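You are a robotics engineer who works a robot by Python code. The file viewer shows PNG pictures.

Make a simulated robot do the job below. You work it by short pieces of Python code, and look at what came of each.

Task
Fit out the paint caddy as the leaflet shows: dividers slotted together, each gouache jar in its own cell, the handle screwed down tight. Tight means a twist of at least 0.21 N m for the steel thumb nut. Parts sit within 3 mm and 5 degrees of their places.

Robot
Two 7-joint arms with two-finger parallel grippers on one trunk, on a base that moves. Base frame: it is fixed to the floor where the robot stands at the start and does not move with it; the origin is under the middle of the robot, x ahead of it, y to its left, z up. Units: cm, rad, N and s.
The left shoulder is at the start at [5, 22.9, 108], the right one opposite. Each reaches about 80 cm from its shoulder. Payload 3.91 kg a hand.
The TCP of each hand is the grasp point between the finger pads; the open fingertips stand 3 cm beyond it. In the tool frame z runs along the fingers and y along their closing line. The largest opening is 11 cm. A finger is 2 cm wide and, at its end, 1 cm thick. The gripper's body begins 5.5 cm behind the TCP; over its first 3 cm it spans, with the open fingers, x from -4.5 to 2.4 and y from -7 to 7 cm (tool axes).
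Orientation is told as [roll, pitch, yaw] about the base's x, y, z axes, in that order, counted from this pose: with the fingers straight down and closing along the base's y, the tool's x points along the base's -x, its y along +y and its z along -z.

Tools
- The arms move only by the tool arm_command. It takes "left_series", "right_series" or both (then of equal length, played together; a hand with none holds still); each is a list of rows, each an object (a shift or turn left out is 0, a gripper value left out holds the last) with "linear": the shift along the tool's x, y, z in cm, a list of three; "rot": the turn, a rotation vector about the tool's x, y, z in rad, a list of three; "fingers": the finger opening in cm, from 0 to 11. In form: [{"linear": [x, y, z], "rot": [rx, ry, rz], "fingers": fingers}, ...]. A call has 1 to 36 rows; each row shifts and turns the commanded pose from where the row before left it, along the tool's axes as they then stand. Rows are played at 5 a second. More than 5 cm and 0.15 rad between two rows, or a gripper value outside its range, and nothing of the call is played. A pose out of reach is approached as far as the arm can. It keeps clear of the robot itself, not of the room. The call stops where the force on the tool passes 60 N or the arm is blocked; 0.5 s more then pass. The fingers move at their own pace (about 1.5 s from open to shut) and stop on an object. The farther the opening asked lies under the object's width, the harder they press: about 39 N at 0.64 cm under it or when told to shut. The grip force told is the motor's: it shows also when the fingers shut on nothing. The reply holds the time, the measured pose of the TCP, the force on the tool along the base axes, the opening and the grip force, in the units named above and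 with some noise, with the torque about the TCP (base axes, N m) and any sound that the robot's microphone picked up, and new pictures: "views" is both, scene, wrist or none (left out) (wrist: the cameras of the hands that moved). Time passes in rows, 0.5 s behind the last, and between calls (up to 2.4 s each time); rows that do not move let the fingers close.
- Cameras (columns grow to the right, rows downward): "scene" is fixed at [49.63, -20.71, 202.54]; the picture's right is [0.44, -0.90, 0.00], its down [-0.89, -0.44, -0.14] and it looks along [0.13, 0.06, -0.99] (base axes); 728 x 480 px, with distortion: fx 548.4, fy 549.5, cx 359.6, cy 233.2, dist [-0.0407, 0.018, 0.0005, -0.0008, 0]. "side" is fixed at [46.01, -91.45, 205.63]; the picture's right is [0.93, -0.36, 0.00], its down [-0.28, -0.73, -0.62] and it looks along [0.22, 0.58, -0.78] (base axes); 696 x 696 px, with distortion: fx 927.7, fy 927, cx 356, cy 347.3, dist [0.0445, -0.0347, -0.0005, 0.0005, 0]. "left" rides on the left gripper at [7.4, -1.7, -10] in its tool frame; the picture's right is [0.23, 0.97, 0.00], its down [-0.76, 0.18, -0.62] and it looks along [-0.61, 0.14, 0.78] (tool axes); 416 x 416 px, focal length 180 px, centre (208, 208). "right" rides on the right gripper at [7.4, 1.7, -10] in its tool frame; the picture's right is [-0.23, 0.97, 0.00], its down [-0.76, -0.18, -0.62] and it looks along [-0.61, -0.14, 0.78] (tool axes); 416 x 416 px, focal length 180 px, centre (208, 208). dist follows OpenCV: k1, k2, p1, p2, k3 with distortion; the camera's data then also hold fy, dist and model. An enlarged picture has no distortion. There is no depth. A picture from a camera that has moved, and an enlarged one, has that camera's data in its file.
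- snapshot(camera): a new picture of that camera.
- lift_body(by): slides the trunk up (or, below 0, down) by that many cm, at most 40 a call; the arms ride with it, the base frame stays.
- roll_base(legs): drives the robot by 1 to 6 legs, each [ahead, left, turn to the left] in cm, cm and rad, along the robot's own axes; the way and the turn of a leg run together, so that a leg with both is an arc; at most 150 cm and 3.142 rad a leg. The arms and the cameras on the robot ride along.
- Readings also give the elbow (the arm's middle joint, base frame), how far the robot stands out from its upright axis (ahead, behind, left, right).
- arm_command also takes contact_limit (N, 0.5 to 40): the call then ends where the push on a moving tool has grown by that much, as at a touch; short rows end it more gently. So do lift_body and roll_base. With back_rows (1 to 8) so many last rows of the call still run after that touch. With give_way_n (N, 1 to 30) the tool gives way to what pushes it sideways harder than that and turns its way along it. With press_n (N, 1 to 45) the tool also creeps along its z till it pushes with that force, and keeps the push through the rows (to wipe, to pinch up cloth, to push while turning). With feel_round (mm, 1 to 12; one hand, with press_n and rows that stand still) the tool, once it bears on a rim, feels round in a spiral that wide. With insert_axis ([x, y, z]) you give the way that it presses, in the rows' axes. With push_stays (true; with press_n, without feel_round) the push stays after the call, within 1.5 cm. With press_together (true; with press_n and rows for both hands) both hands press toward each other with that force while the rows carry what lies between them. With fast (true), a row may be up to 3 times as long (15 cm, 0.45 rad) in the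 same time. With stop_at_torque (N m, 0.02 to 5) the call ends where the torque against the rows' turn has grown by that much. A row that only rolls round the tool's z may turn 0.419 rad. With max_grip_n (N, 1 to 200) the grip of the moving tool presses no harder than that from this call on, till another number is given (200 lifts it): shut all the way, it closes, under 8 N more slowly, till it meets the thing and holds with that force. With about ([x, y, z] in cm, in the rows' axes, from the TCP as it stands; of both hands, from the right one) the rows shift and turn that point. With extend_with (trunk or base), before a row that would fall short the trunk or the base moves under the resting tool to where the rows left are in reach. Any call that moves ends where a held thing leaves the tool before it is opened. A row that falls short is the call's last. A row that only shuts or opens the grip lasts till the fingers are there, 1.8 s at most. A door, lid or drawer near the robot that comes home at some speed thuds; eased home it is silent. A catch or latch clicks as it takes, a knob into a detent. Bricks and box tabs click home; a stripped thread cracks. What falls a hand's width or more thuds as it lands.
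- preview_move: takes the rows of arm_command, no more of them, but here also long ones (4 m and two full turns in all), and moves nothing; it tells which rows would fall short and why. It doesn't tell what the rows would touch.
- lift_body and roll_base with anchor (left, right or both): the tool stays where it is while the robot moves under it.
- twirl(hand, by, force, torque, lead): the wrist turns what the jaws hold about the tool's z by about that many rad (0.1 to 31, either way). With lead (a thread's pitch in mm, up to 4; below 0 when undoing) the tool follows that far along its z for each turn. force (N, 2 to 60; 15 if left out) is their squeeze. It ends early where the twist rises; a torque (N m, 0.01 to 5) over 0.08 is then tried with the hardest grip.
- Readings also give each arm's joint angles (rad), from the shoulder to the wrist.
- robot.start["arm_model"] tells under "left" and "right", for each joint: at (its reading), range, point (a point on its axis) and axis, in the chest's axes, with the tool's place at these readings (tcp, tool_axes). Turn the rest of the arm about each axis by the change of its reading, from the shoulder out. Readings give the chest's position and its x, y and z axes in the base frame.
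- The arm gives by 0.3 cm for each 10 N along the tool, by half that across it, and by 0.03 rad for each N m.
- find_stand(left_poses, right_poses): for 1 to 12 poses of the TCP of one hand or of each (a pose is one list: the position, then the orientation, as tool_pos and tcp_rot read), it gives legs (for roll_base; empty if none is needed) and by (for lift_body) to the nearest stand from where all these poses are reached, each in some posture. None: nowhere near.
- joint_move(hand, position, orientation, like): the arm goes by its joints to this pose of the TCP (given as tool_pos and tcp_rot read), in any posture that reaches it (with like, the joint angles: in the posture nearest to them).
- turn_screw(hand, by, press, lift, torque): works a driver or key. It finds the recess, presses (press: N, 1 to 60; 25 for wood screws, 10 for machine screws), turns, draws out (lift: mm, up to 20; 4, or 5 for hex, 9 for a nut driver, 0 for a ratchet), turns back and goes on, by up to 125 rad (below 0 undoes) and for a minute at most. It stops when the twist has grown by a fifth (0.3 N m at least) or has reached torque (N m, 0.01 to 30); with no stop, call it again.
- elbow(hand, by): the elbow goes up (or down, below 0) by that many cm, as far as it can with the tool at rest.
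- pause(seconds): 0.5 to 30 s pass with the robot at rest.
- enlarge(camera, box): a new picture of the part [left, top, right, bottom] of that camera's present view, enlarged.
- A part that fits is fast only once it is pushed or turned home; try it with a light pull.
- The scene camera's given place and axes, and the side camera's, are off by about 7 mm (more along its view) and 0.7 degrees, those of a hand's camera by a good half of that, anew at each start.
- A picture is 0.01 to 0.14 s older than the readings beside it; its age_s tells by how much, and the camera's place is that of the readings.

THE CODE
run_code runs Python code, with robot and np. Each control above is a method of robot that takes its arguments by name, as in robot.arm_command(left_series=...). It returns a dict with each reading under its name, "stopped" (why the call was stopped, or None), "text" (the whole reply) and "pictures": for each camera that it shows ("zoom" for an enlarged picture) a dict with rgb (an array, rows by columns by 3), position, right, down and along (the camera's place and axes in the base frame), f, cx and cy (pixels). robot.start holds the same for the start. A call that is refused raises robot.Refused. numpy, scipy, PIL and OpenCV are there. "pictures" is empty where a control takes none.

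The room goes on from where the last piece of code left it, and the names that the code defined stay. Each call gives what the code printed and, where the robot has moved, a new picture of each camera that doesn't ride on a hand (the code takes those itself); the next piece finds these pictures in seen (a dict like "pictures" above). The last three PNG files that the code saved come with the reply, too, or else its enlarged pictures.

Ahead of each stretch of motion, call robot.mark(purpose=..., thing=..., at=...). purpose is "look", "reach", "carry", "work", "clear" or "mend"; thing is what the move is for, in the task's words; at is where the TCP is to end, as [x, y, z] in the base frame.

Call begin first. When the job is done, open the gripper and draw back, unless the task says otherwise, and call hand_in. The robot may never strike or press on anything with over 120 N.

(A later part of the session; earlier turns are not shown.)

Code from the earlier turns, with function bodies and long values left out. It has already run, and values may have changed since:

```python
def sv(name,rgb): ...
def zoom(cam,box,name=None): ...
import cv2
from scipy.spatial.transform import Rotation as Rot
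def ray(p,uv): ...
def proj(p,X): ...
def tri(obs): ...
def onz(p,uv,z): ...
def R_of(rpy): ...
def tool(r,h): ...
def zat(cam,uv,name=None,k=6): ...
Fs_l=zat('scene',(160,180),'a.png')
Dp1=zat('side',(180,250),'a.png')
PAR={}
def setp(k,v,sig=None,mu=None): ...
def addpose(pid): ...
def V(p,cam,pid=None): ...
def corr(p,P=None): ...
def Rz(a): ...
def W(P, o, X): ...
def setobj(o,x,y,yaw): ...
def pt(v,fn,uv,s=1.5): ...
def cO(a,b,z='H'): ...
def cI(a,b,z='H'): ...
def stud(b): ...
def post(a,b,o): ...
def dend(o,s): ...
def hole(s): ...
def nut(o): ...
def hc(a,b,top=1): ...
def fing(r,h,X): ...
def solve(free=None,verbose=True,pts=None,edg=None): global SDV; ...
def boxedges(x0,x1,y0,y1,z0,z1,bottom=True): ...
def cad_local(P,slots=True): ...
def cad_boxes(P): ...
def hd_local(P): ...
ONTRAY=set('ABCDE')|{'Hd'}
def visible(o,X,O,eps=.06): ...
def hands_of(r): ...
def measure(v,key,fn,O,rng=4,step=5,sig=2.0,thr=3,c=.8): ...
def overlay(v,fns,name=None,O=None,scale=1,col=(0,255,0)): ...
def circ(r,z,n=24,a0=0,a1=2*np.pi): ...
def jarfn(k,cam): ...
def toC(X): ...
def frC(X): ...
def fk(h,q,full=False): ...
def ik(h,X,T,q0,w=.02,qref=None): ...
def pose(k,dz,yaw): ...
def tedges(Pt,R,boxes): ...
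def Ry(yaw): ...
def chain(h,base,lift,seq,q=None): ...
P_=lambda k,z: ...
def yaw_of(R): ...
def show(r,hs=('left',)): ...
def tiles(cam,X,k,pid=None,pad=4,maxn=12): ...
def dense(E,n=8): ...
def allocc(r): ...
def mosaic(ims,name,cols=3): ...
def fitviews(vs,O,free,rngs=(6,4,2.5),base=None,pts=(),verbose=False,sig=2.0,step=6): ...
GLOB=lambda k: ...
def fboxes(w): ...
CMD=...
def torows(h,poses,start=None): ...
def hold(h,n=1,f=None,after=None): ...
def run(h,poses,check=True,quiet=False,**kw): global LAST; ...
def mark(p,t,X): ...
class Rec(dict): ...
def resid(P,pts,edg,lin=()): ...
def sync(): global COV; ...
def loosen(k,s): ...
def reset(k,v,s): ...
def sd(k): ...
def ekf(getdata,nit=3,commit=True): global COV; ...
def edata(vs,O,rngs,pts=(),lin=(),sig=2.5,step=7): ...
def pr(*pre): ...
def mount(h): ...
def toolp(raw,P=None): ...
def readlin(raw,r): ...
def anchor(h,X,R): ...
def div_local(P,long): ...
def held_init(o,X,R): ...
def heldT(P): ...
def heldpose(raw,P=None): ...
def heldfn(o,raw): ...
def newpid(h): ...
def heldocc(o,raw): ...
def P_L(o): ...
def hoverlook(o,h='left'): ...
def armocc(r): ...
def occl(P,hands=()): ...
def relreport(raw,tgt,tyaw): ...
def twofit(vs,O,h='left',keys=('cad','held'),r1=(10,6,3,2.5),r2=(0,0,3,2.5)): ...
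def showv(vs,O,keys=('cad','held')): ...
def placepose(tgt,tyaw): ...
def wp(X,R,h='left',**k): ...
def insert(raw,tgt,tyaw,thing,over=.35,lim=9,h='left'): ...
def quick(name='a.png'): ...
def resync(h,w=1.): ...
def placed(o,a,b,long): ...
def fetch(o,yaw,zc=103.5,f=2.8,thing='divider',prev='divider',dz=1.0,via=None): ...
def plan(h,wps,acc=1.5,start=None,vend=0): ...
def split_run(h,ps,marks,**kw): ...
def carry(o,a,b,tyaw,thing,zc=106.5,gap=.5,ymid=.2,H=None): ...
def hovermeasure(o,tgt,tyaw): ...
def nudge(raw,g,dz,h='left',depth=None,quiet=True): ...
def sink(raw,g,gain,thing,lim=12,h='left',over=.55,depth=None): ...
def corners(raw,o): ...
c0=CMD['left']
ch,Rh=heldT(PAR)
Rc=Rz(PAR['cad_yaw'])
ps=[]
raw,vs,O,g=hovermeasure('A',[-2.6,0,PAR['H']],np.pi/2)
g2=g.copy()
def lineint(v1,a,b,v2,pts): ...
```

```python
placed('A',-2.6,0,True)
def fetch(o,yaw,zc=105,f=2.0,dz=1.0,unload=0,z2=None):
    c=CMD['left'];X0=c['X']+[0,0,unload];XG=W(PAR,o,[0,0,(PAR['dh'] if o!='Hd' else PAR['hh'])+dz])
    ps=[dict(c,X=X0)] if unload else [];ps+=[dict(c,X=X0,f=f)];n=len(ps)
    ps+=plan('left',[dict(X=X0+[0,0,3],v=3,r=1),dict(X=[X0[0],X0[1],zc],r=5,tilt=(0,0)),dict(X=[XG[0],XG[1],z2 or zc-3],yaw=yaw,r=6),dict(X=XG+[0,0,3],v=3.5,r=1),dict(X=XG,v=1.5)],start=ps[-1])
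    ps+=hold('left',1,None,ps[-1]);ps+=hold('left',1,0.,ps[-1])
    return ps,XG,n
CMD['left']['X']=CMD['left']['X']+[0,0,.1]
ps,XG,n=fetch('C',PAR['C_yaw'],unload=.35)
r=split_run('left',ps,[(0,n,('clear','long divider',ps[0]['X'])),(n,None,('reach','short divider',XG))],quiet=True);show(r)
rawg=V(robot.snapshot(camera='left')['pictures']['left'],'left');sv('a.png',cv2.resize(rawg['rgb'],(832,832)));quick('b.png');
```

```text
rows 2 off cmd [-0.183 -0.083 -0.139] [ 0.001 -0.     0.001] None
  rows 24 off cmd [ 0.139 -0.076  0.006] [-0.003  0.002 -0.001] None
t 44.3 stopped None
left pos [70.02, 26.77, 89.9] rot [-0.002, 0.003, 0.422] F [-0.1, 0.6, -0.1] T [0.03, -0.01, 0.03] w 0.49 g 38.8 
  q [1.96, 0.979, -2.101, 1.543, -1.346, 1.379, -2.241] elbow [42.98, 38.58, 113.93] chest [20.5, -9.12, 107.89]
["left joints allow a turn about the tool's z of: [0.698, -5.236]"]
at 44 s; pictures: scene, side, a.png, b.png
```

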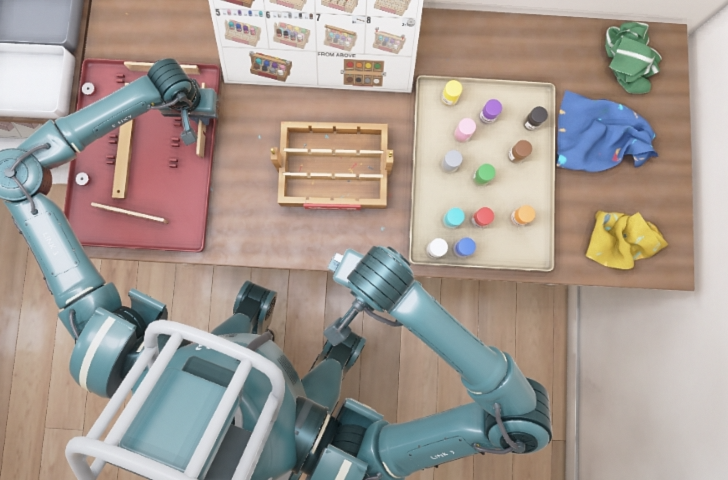

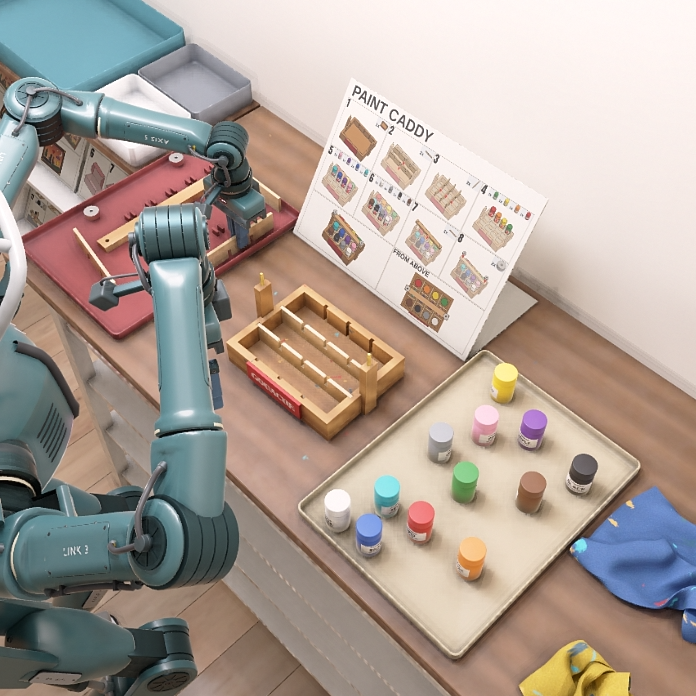

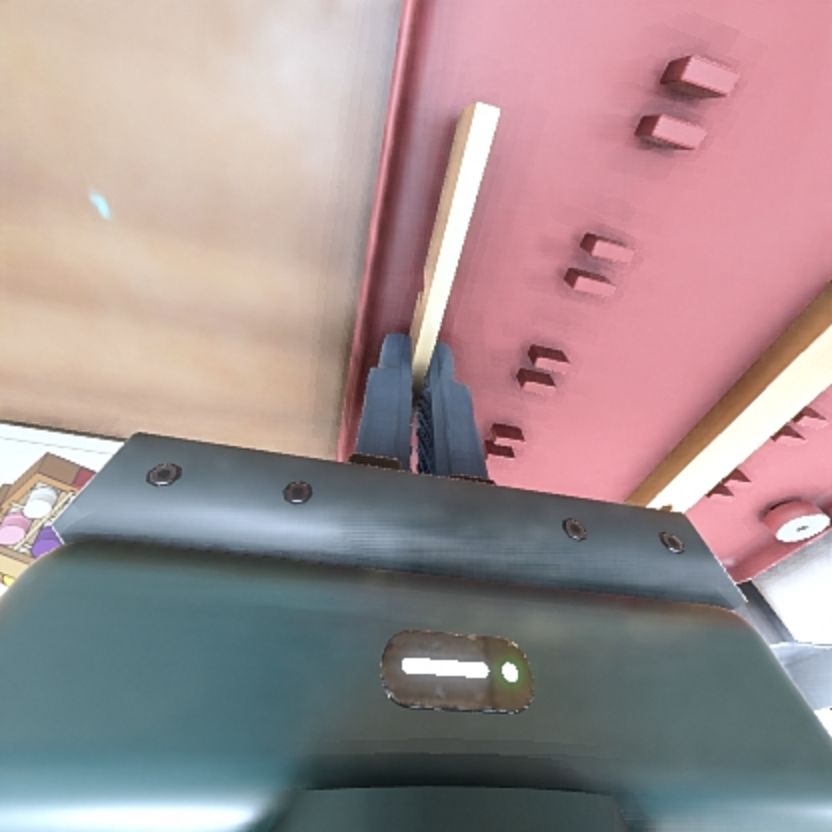

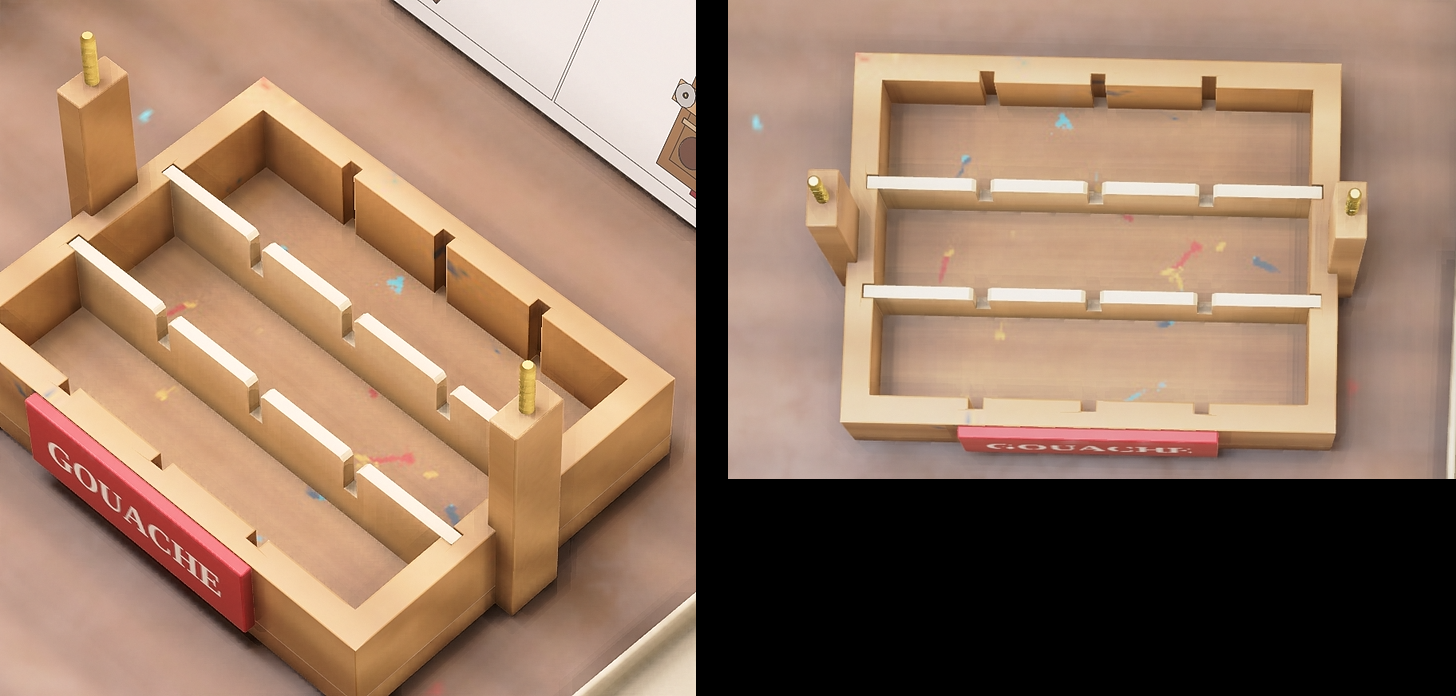

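```python
def carry(o,a,b,tyaw,thing,zc=105.5,gap=.45,ymid=.2,H=None,out=6):
    resync('left',.7);ONTRAY.discard(o);held_init(o,CMD['left']['X'],CMD['left']['R'])
    X0=CMD['left']['X'];y0=CMD['left']['yaw'];cy=PAR['cad_yaw']
    Xt,Rt=placepose([a,b,(PAR['H']+gap+PAR['dh']) if H is None else H],tyaw);d=(Xt-X0)*[1,1,0];d/=np.linalg.norm(d)
    ps=plan('left',[dict(X=X0+[0,0,5.5],r=1.5,v=3),dict(X=np.array([X0[0],X0[1],zc])+d*out,yaw=y0+(cy+tyaw-y0)*ymid*.7,r=5,tilt=(0,0)),dict(X=[Xt[0],Xt[1],zc],yaw=cy+tyaw,r=4),dict(X=Xt+[0,0,1.2],v=3,r=.3),dict(X=Xt,v=.5)])
    return ps+hold('left',1,None,ps[-1]),Xt
ps,Xh=carry('C',0,-5.2,0,'short divider')
print([tuple(toC(p['X']).round(1)) for p in ps])
mark('carry','short divider',Xh-[0,0,4]);r=run('left',ps)
raw,vs,O,g=hovermeasure('C',[0,-5.2,PAR['H']],0);corners(raw,'C')
```

```text
anchor by [ 0.055 -0.034 -0.073] [-0.002  0.001 -0.001]
  in hand [0.034 0.055 0.927]
[(np.float64(9.6), np.float64(29.1), np.float64(5.8)), (np.float64(9.6), np.float64(29.1), np.float64(8.1)), (np.float64(9.4), np.float64(28.5), np.float64(11.2)), (np.float64(8.9), np.float64(26.6), np.float64(14.6)), (np.float64(8.4), np.float64(24.7), np.float64(17.6)), (np.float64(7.6), np.float64(22.1), np.float64(19.7)), (np.float64(6.7), np.float64(18.8), np.float64(20.5)), (np.float64(5.7), np.float64(15.0), np.float64(20.5)), (np.float64(4.5), np.float64(10.9), np.float64(20.5)), (np.float64(3.4), np.float64(6.8), np.float64(20.5)), (np.float64(2.2), np.float64(2.7), np.float64(20.5)), (np.float64(1.2), np.float64(-1.2), np.float64(20.5)), (np.float64(0.3), np.float64(-4.3), np.float64(19.4)), (np.float64(0.0), np.float64(-5.2), np.float64(16.5)), (np.float64(0.0), np.float64(-5.2), np.float64(13.7)), (np.float64(0.0), np.float64(-5.2), np.float64(11.7)),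 (np.float64(0.0), np.float64(-5.2), np.float64(10.7)), (np.float64(0.0), np.float64(-5.2), np.float64(10.2)), (np.float64(0.0), np.float64(-5.2), np.float64(9.8)), (np.float64(0.0), np.float64(-5.2), np.float64(9.8))]
t 48.4 stopped None
left pos [75.81, -8.36, 94.69] rot [0.005, 0.001, 0.43] F [0.0, 0.3, -0.7] T [-0.02, 0.01, 0.02] w 0.48 g 38.8 
  q [1.862, 0.037, -1.932, 0.997, -1.133, 1.454, -1.836] elbow [55.36, 13.26, 116.52] chest [20.51, -9.12, 108.18]
["left joints allow a turn about the tool's z of: [1.222, -5.061]"]
  rows 20 off cmd [ 0.184 -0.054 -0.103] [ 0.004  0.003 -0.002] None
  fit n=6 rms=0.40 prior chi2=0.7
  fit n=1964 rms=0.24 prior chi2=8.6
cad_x=73.425(0.022) cad_y=-3.602(0.030) cad_yaw=0.432(0.001) zt=84.987(0.084) ztray=85.323(0.092) h_x=0.175(0.033) h_z=0.862(0.076) h_y=0.010(0.011) h_p=0.000(0.006) h_w=0.002(0.002) h_r=0.001(0.004)
  held vs place [-0.1317 -0.1036  3.9396  0.0025  0.0024 -0.0037] sd [0.0161 0.0133 0.0547 0.0038 0.0058 0.0017]
  bottom off -0.14013887944472192 -0.0947126554164245
  end -1 top [-8.118 -5.274  8.818] bottom [-8.126 -5.265  5.272]
  end 1 top [ 7.855 -5.333  8.779] bottom [ 7.846 -5.324  5.234]
at 48 s; pictures: scene, side, a.png, b.png
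```

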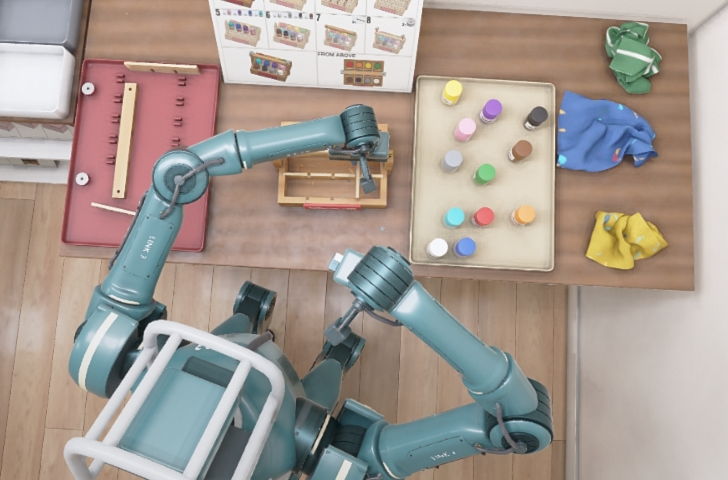

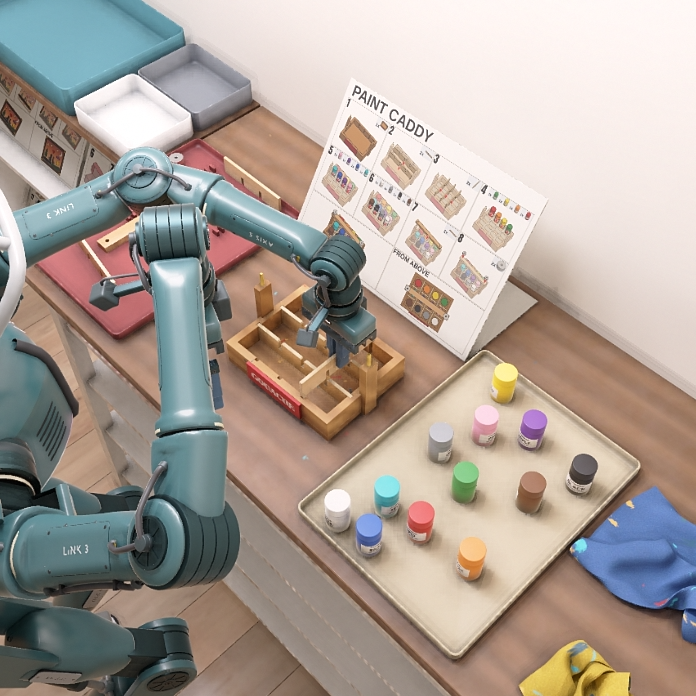

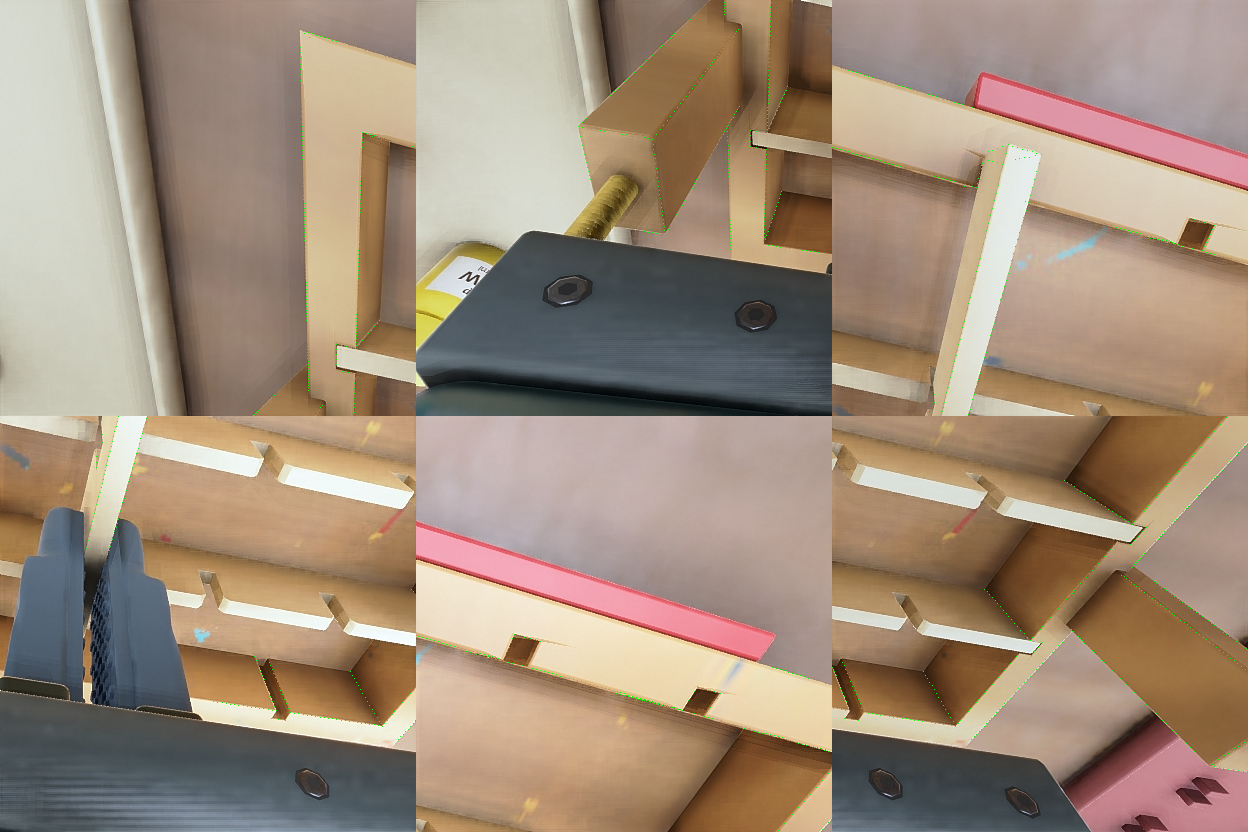

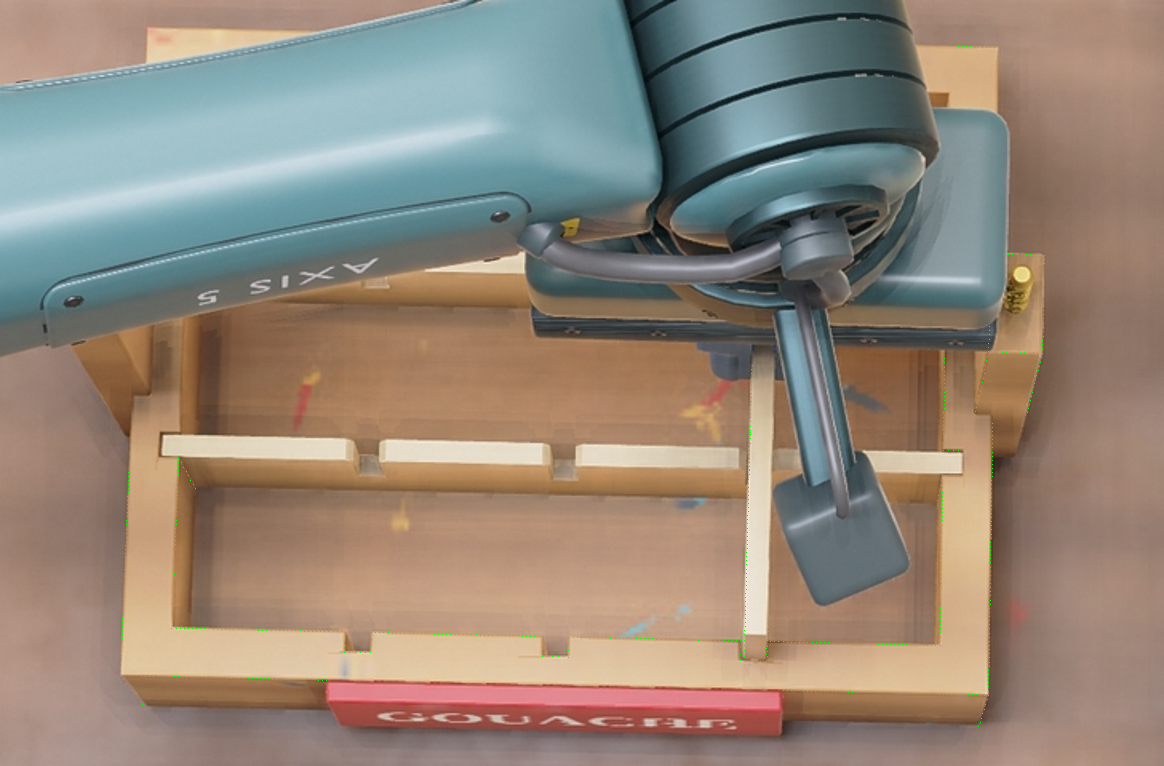

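```python
def errs(raw,o,tgt,tyaw):
    c,R=heldpose(raw);L=P_L(o);Rd=Rz(tyaw);out=[]
    for s in(-1,1): out.append((toC(c+R@[s*L,0,-PAR['dh']])-np.array(tgt)-Rd@[s*PAR['dL' if o in 'AB' else 'dS'],0,0])@Rd)
    return np.array(out)  # along, across, height of the bottom corners over the rim
tgt=[0,-5.2,PAR['H']]
mark('carry','short divider',Xh-[0,0,4])
p=nudge(raw,g*.85,.22);r=run('left',[p]+hold('left',1,None,p),quiet=True)
raw,vs,O,g=hovermeasure('C',tgt,0);print(errs(raw,'C',tgt,0))
```

```text
anchor by [ 0.067 -0.105 -0.145] [ 0.002  0.003 -0.002]
  rows 2 off cmd [0.033 0.108 0.102] [0.001 0.    0.005] None
  fit n=6 rms=0.46 prior chi2=0.6
  fit n=1980 rms=0.25 prior chi2=6.5
cad_x=73.432(0.021) cad_y=-3.606(0.027) cad_yaw=0.432(0.001) zt=84.991(0.084) ztray=85.326(0.091) h_x=0.182(0.029) h_z=0.880(0.074) h_y=0.010(0.010) h_p=0.000(0.005) h_w=0.003(0.001) h_r=0.002(0.003)
  held vs place [-0.0644  0.034   3.6562  0.0004  0.0016  0.0037] sd [0.0128 0.0115 0.0497 0.0036 0.0046 0.0015]
  bottom off -0.06993928101194744 0.03553032561682986
[[-0.07   0.006  0.124]
 [-0.07   0.065  0.099]]
at 49 s; pictures: scene, side, a.png, b.png
```

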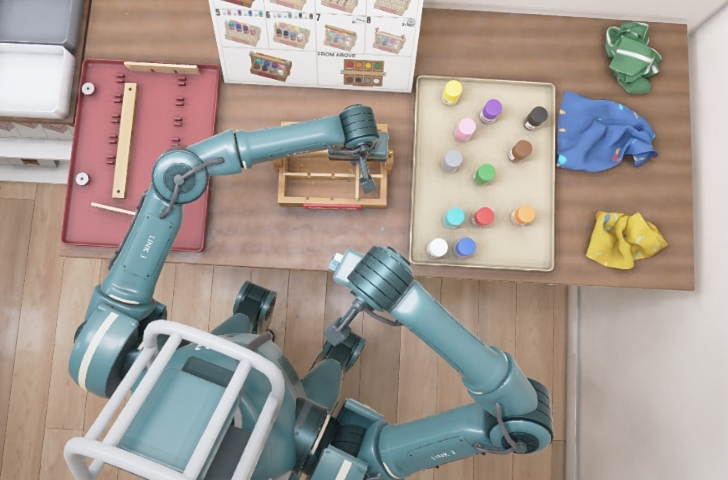

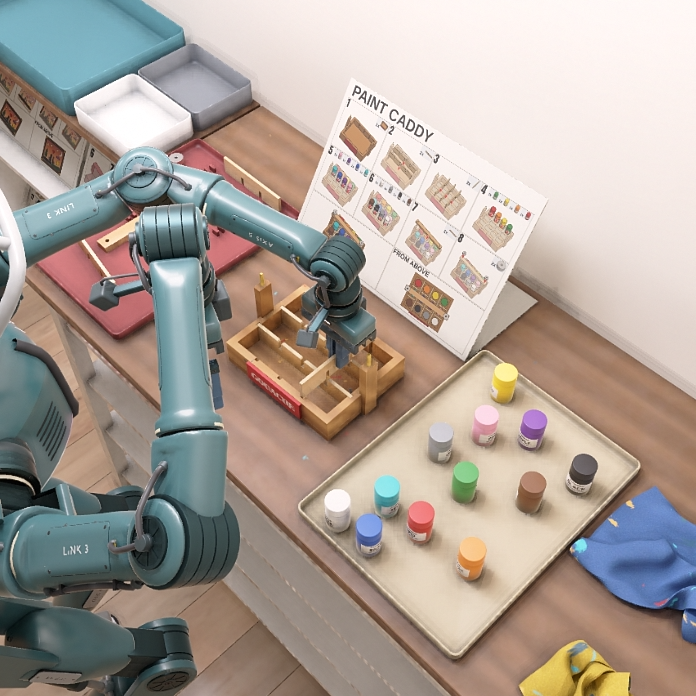

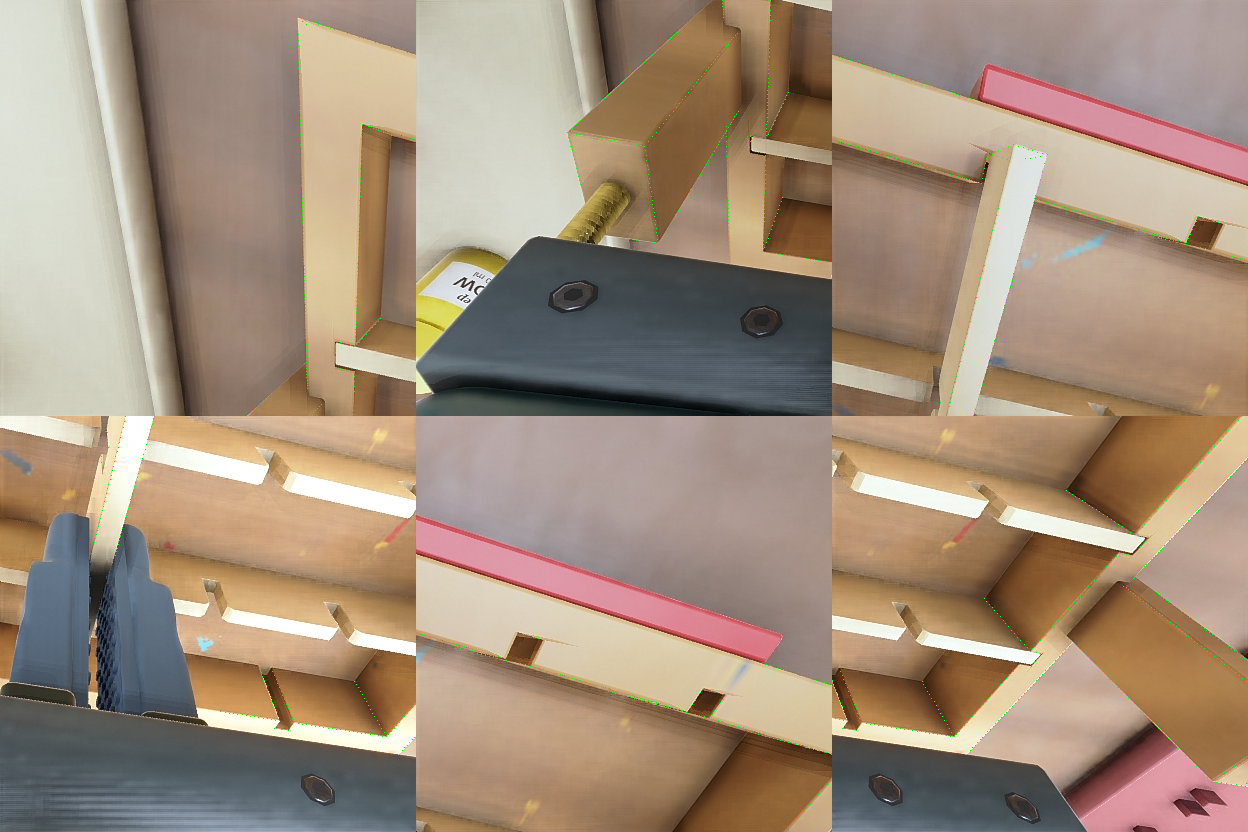

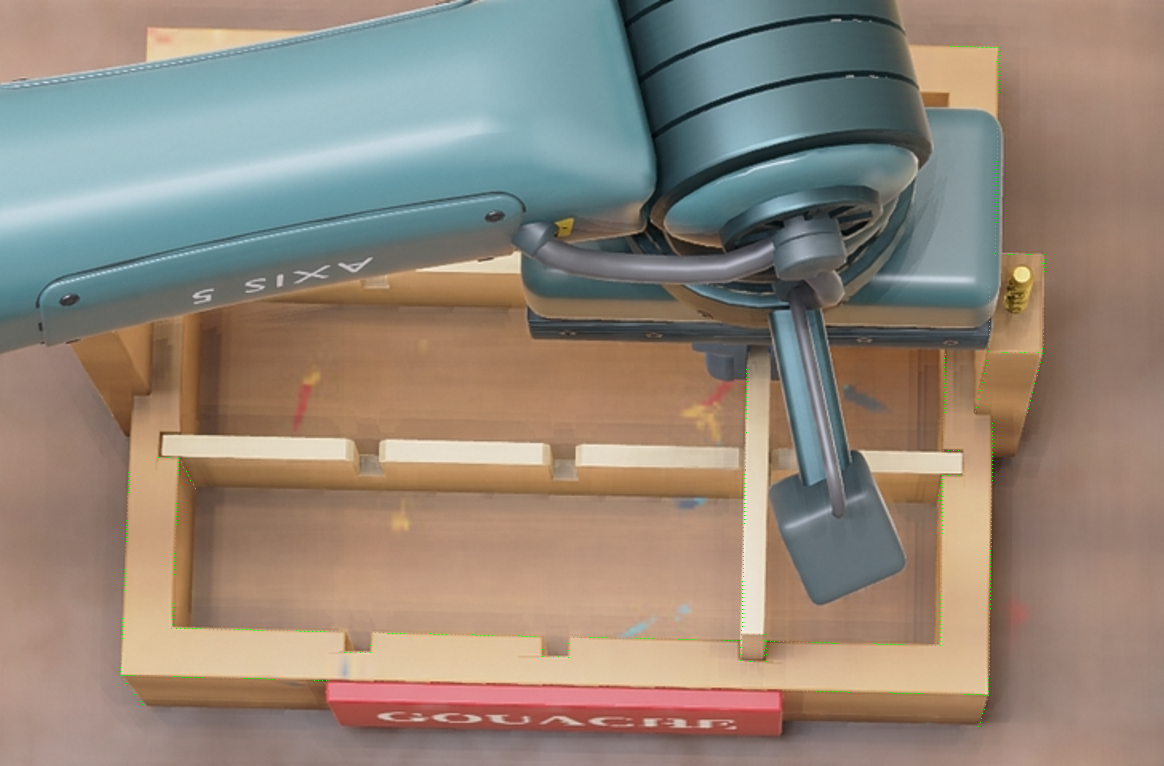

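```python
def enter(raw,g,gains,o,tgt,tyaw,deep=.5):
    e=errs(raw,o,tgt,tyaw);gap=e[:,2].mean();p=nudge(raw,g*np.array(gains),.02)
    ps=[p]+[dict(p,X=p['X']-[0,0,z]) for z in np.linspace(0,gap+deep,5)[1:]]
    r=run('left',ps,contact_limit=4);loosen('h_p',.02);loosen('h_x',.03);loosen('h_w',.002)
    raw,vs,O,g=hovermeasure(o,tgt,tyaw);e=errs(raw,o,tgt,tyaw);print(e);return raw,g,e
mark('work','short divider',Xh-[0,0,4])
raw,g,e=enter(raw,g,[.95,.6,1,.6,.9,.45],'C',tgt,0);quick('a.png');
```

```text
anchor by [-0.061  0.031 -0.041] [-0.001 -0.001  0.005]
t 50.5 stopped None
left pos [75.75, -8.25, 93.81] rot [0.003, 0.004, 0.436] F [-1.3, -1.0, 0.5] T [0.0, 0.0, -0.03] w 0.48 g 38.9 
  q [1.848, 0.042, -1.937, 1.0, -1.14, 1.442, -1.833] elbow [55.31, 13.54, 115.96] chest [20.48, -9.12, 108.18]
["left joints allow a turn about the tool's z of: [1.222, -5.061]"]
  rows 5 off cmd [-0.026 -0.002  0.055] [-0.     0.003 -0.001] None
  fit n=6 rms=0.57 prior chi2=1.2
  fit n=1856 rms=0.23 prior chi2=2.5
cad_x=73.433(0.020) cad_y=-3.606(0.025) cad_yaw=0.431(0.001) zt=84.987(0.083) ztray=85.321(0.091) h_x=0.191(0.028) h_z=0.885(0.073) h_y=0.010(0.010) h_p=0.000(0.006) h_w=0.004(0.002) h_r=0.002(0.003)
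  held vs place [ 0.0429  0.049   3.0964 -0.0004  0.0048  0.0028] sd [0.0141 0.0108 0.048  0.0034 0.0058 0.0017]
  bottom off 0.02583829953807835 0.04771542603361082
[[ 0.026  0.025 -0.409]
 [ 0.026  0.07  -0.486]]
at 51 s; pictures: scene, side, b.png, a.png
```

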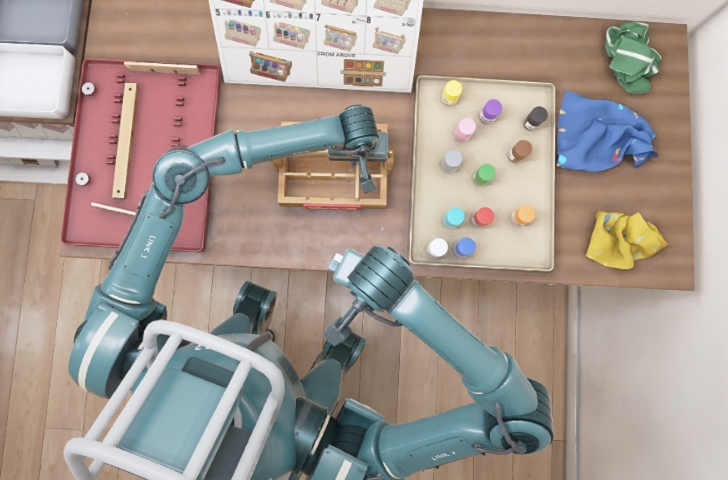

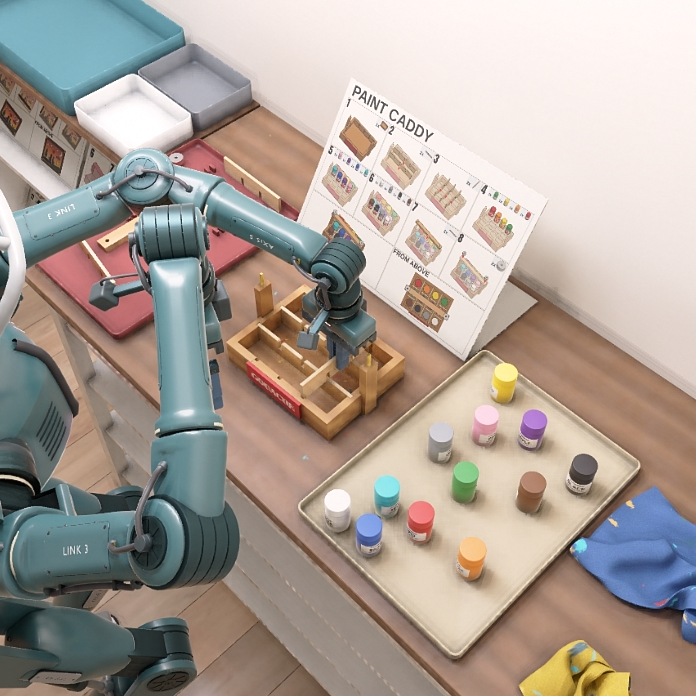

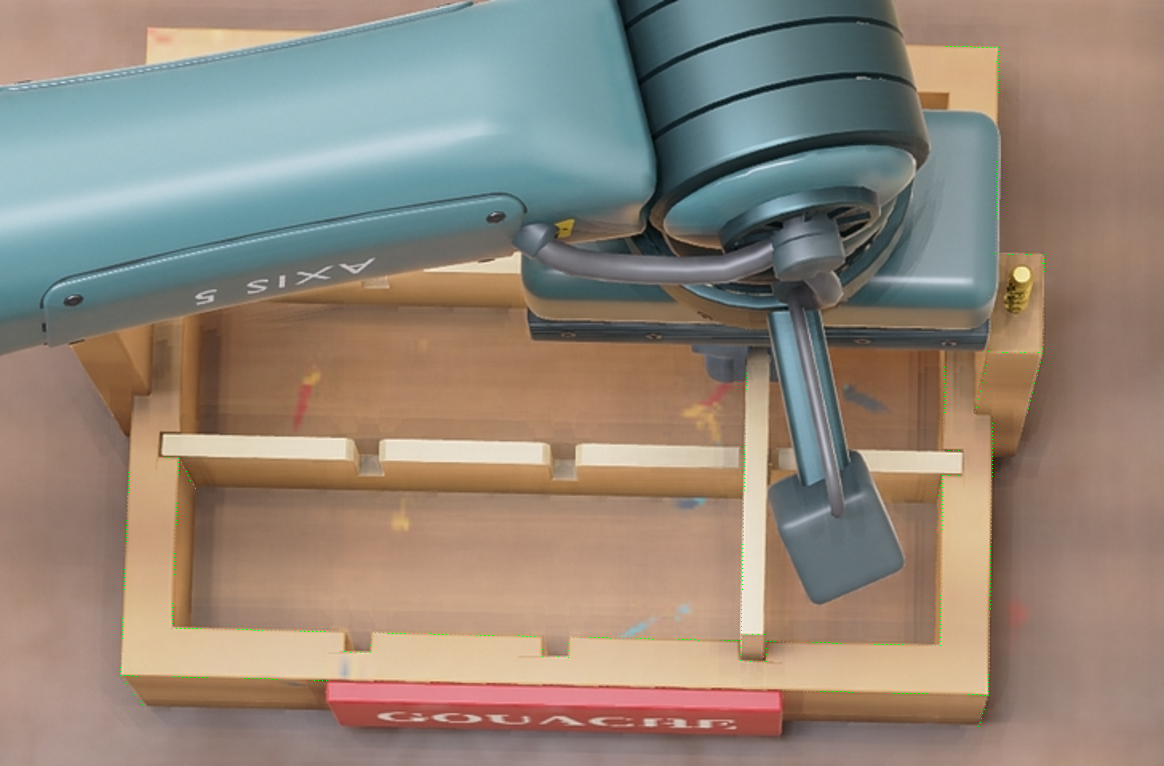

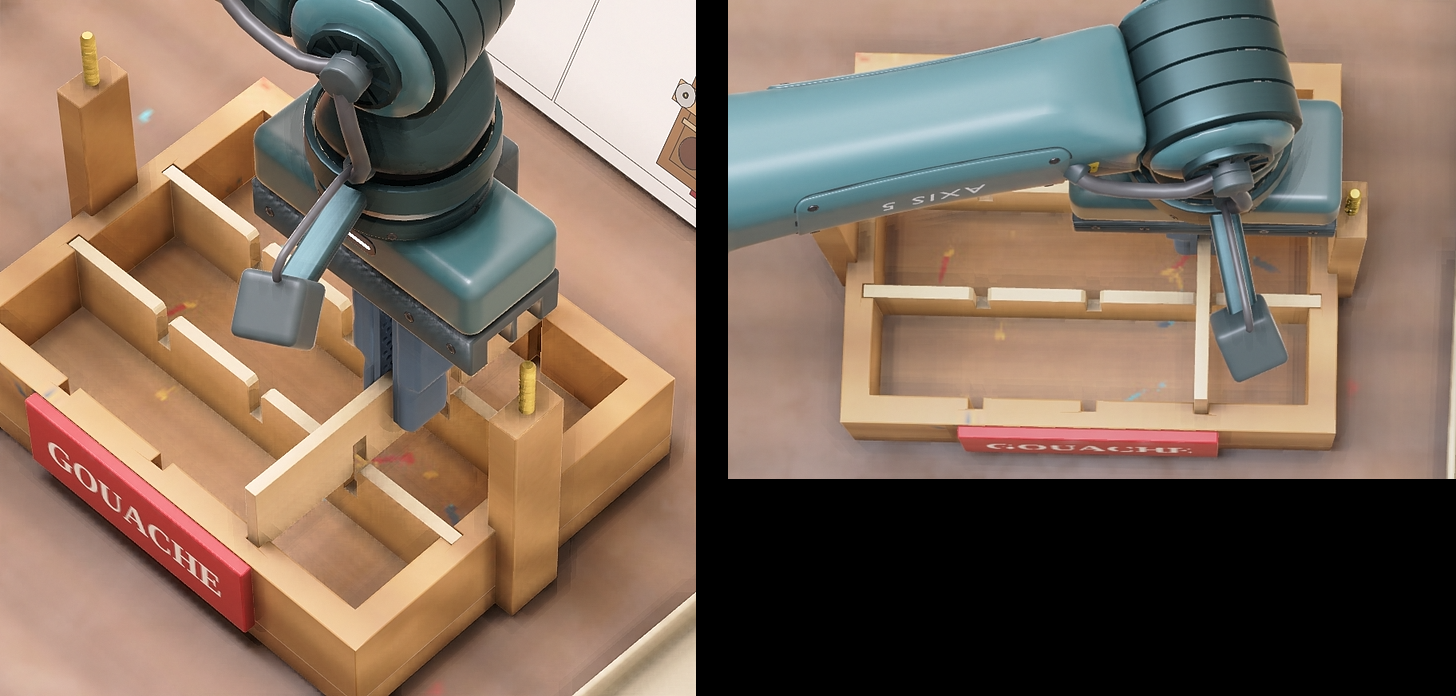

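```python
g2=g.copy();g2[3:5]=0
r,zfin=sink(raw,g2,.6,'short divider',lim=14,over=.6);quick();
```

```text
anchor by [0.031 0.054 0.073] [-0.002  0.003  0.001]
t 53.2 stopped None
left pos [76.0, -8.3, 90.75] rot [-0.001, 0.005, 0.433] F [1.5, 0.9, 11.8] T [-0.01, 0.19, 0.0] w 0.48 g 38.7 
  q [1.796, 0.042, -1.955, 1.014, -1.175, 1.386, -1.826] elbow [55.85, 13.41, 114.48] chest [20.36, -9.03, 108.17]
["left joints allow a turn about the tool's z of: [1.222, -5.061]"]
  rows 12 off cmd [ 0.204 -0.068  0.618] [-0.003 -0.001 -0.003] None
  height over place 0.01844080086299016
at 53 s; pictures: scene, side, a.png
```

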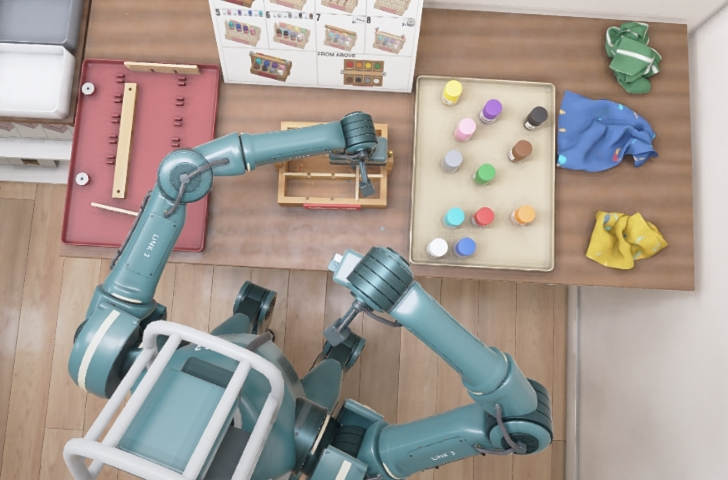

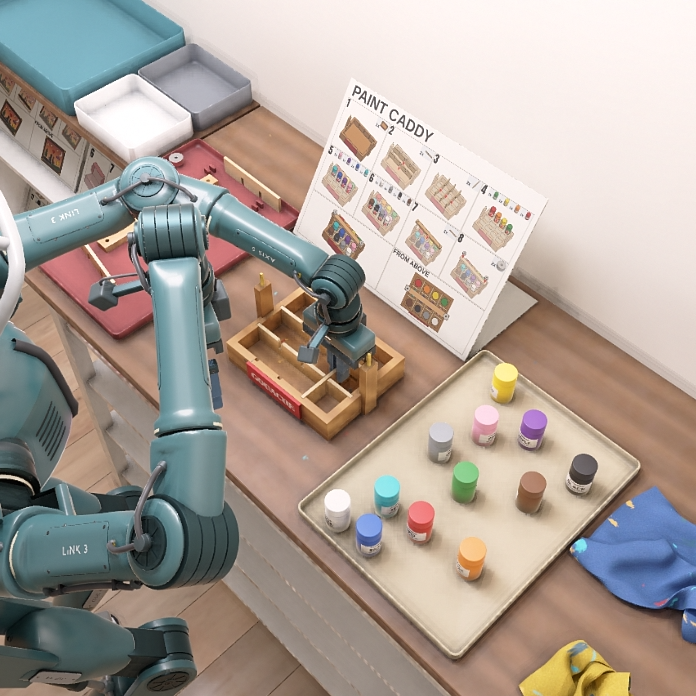

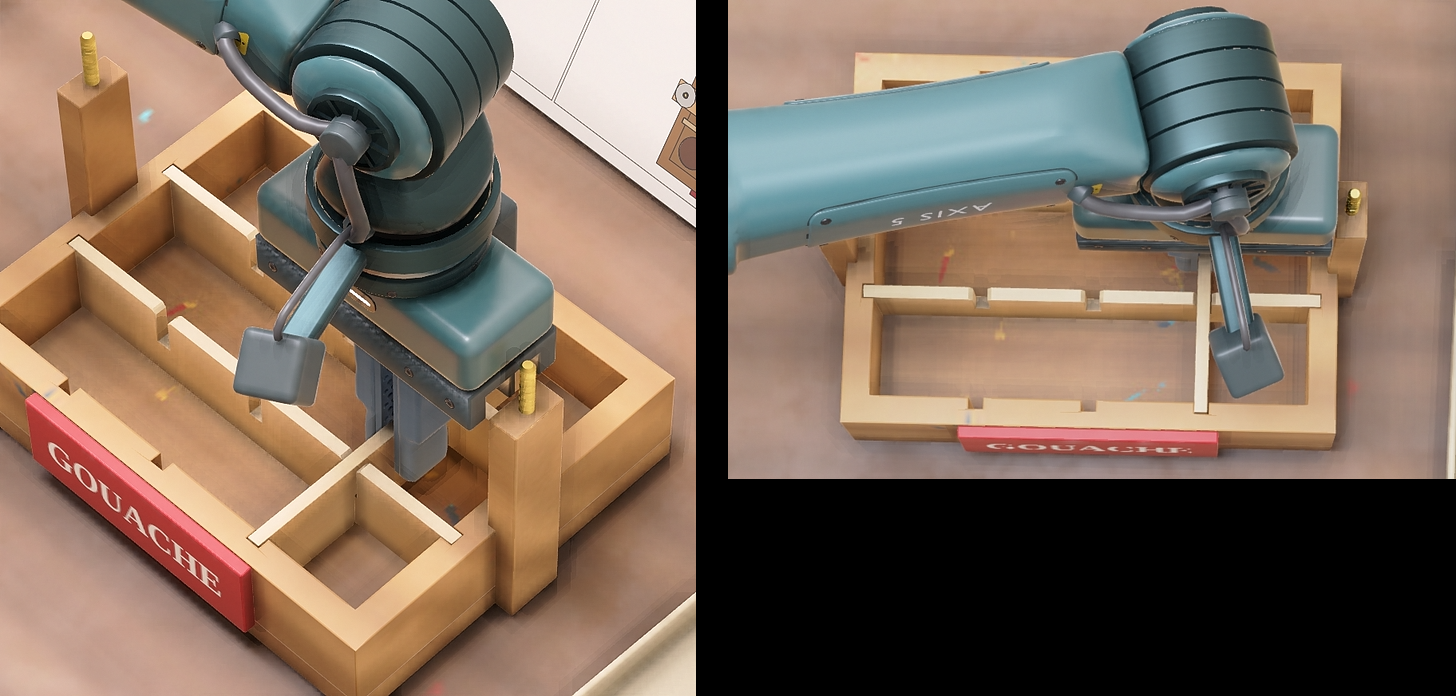

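```python
placed('C',0,-5.2,False)
CMD['left']['X']=CMD['left']['X']+[0.04,0,.1]
ps,XG,n=fetch('D',PAR['D_yaw']+np.pi,unload=.4,zc=104.5,z2=103)
print([tuple(map(float,toC(p['X']).round(1))) for p in ps])
r=split_run('left',ps,[(0,n,('clear','short divider',ps[0]['X'])),(n,None,('reach','short divider',XG))],quiet=True);show(r)
rawg=V(robot.snapshot(camera='left')['pictures']['left'],'left');sv('a.png',cv2.resize(rawg['rgb'],(832,832)));quick('b.png');
```

```text
[(0.2, -5.2, 5.6), (0.2, -5.2, 5.6), (0.2, -5.2, 6.6), (0.2, -5.2, 8.9), (0.2, -5.2, 12.5), (0.3, -5.1, 16.1), (1.1, -3.4, 18.8), (2.6, -0.3, 19.3), (4.4, 3.4, 19.2), (6.2, 7.1, 19.1), (8.1, 10.9, 19.0), (9.9, 14.7, 18.8), (11.7, 18.5, 18.7), (13.6, 22.3, 18.6), (15.4, 26.1, 18.4), (17.2, 29.9, 18.3), (18.9, 33.4, 18.2), (20.4, 36.4, 17.5), (21.4, 38.4, 15.0), (21.5, 38.7, 11.7), (21.5, 38.7, 8.8), (21.5, 38.7, 6.9), (21.5, 38.7, 5.5), (21.5, 38.7, 4.9), (21.5, 38.7, 4.9), (21.5, 38.7, 4.9)]
  rows 2 off cmd [ 0.014 -0.008 -0.072] [-0.003 -0.001 -0.003] None
  rows 24 off cmd [0.172 0.041 0.125] [ 0.001 -0.01  -0.002] None
t 59.3 stopped None
left pos [76.99, 40.6, 89.99] rot [-0.01, 0.003, 1.959] F [1.8, 0.7, 3.7] T [0.08, -0.05, -0.02] w 0.49 g 38.9 
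  q [1.822, 0.798, -2.166, 0.761, -1.147, 1.412, -1.312] elbow [47.41, 34.99, 112.33] chest [20.45, -9.03, 108.03]
["left joints allow a turn about the tool's z of: [1.571, -4.363]"]
at 59 s; pictures: scene, side, a.png, b.png
```

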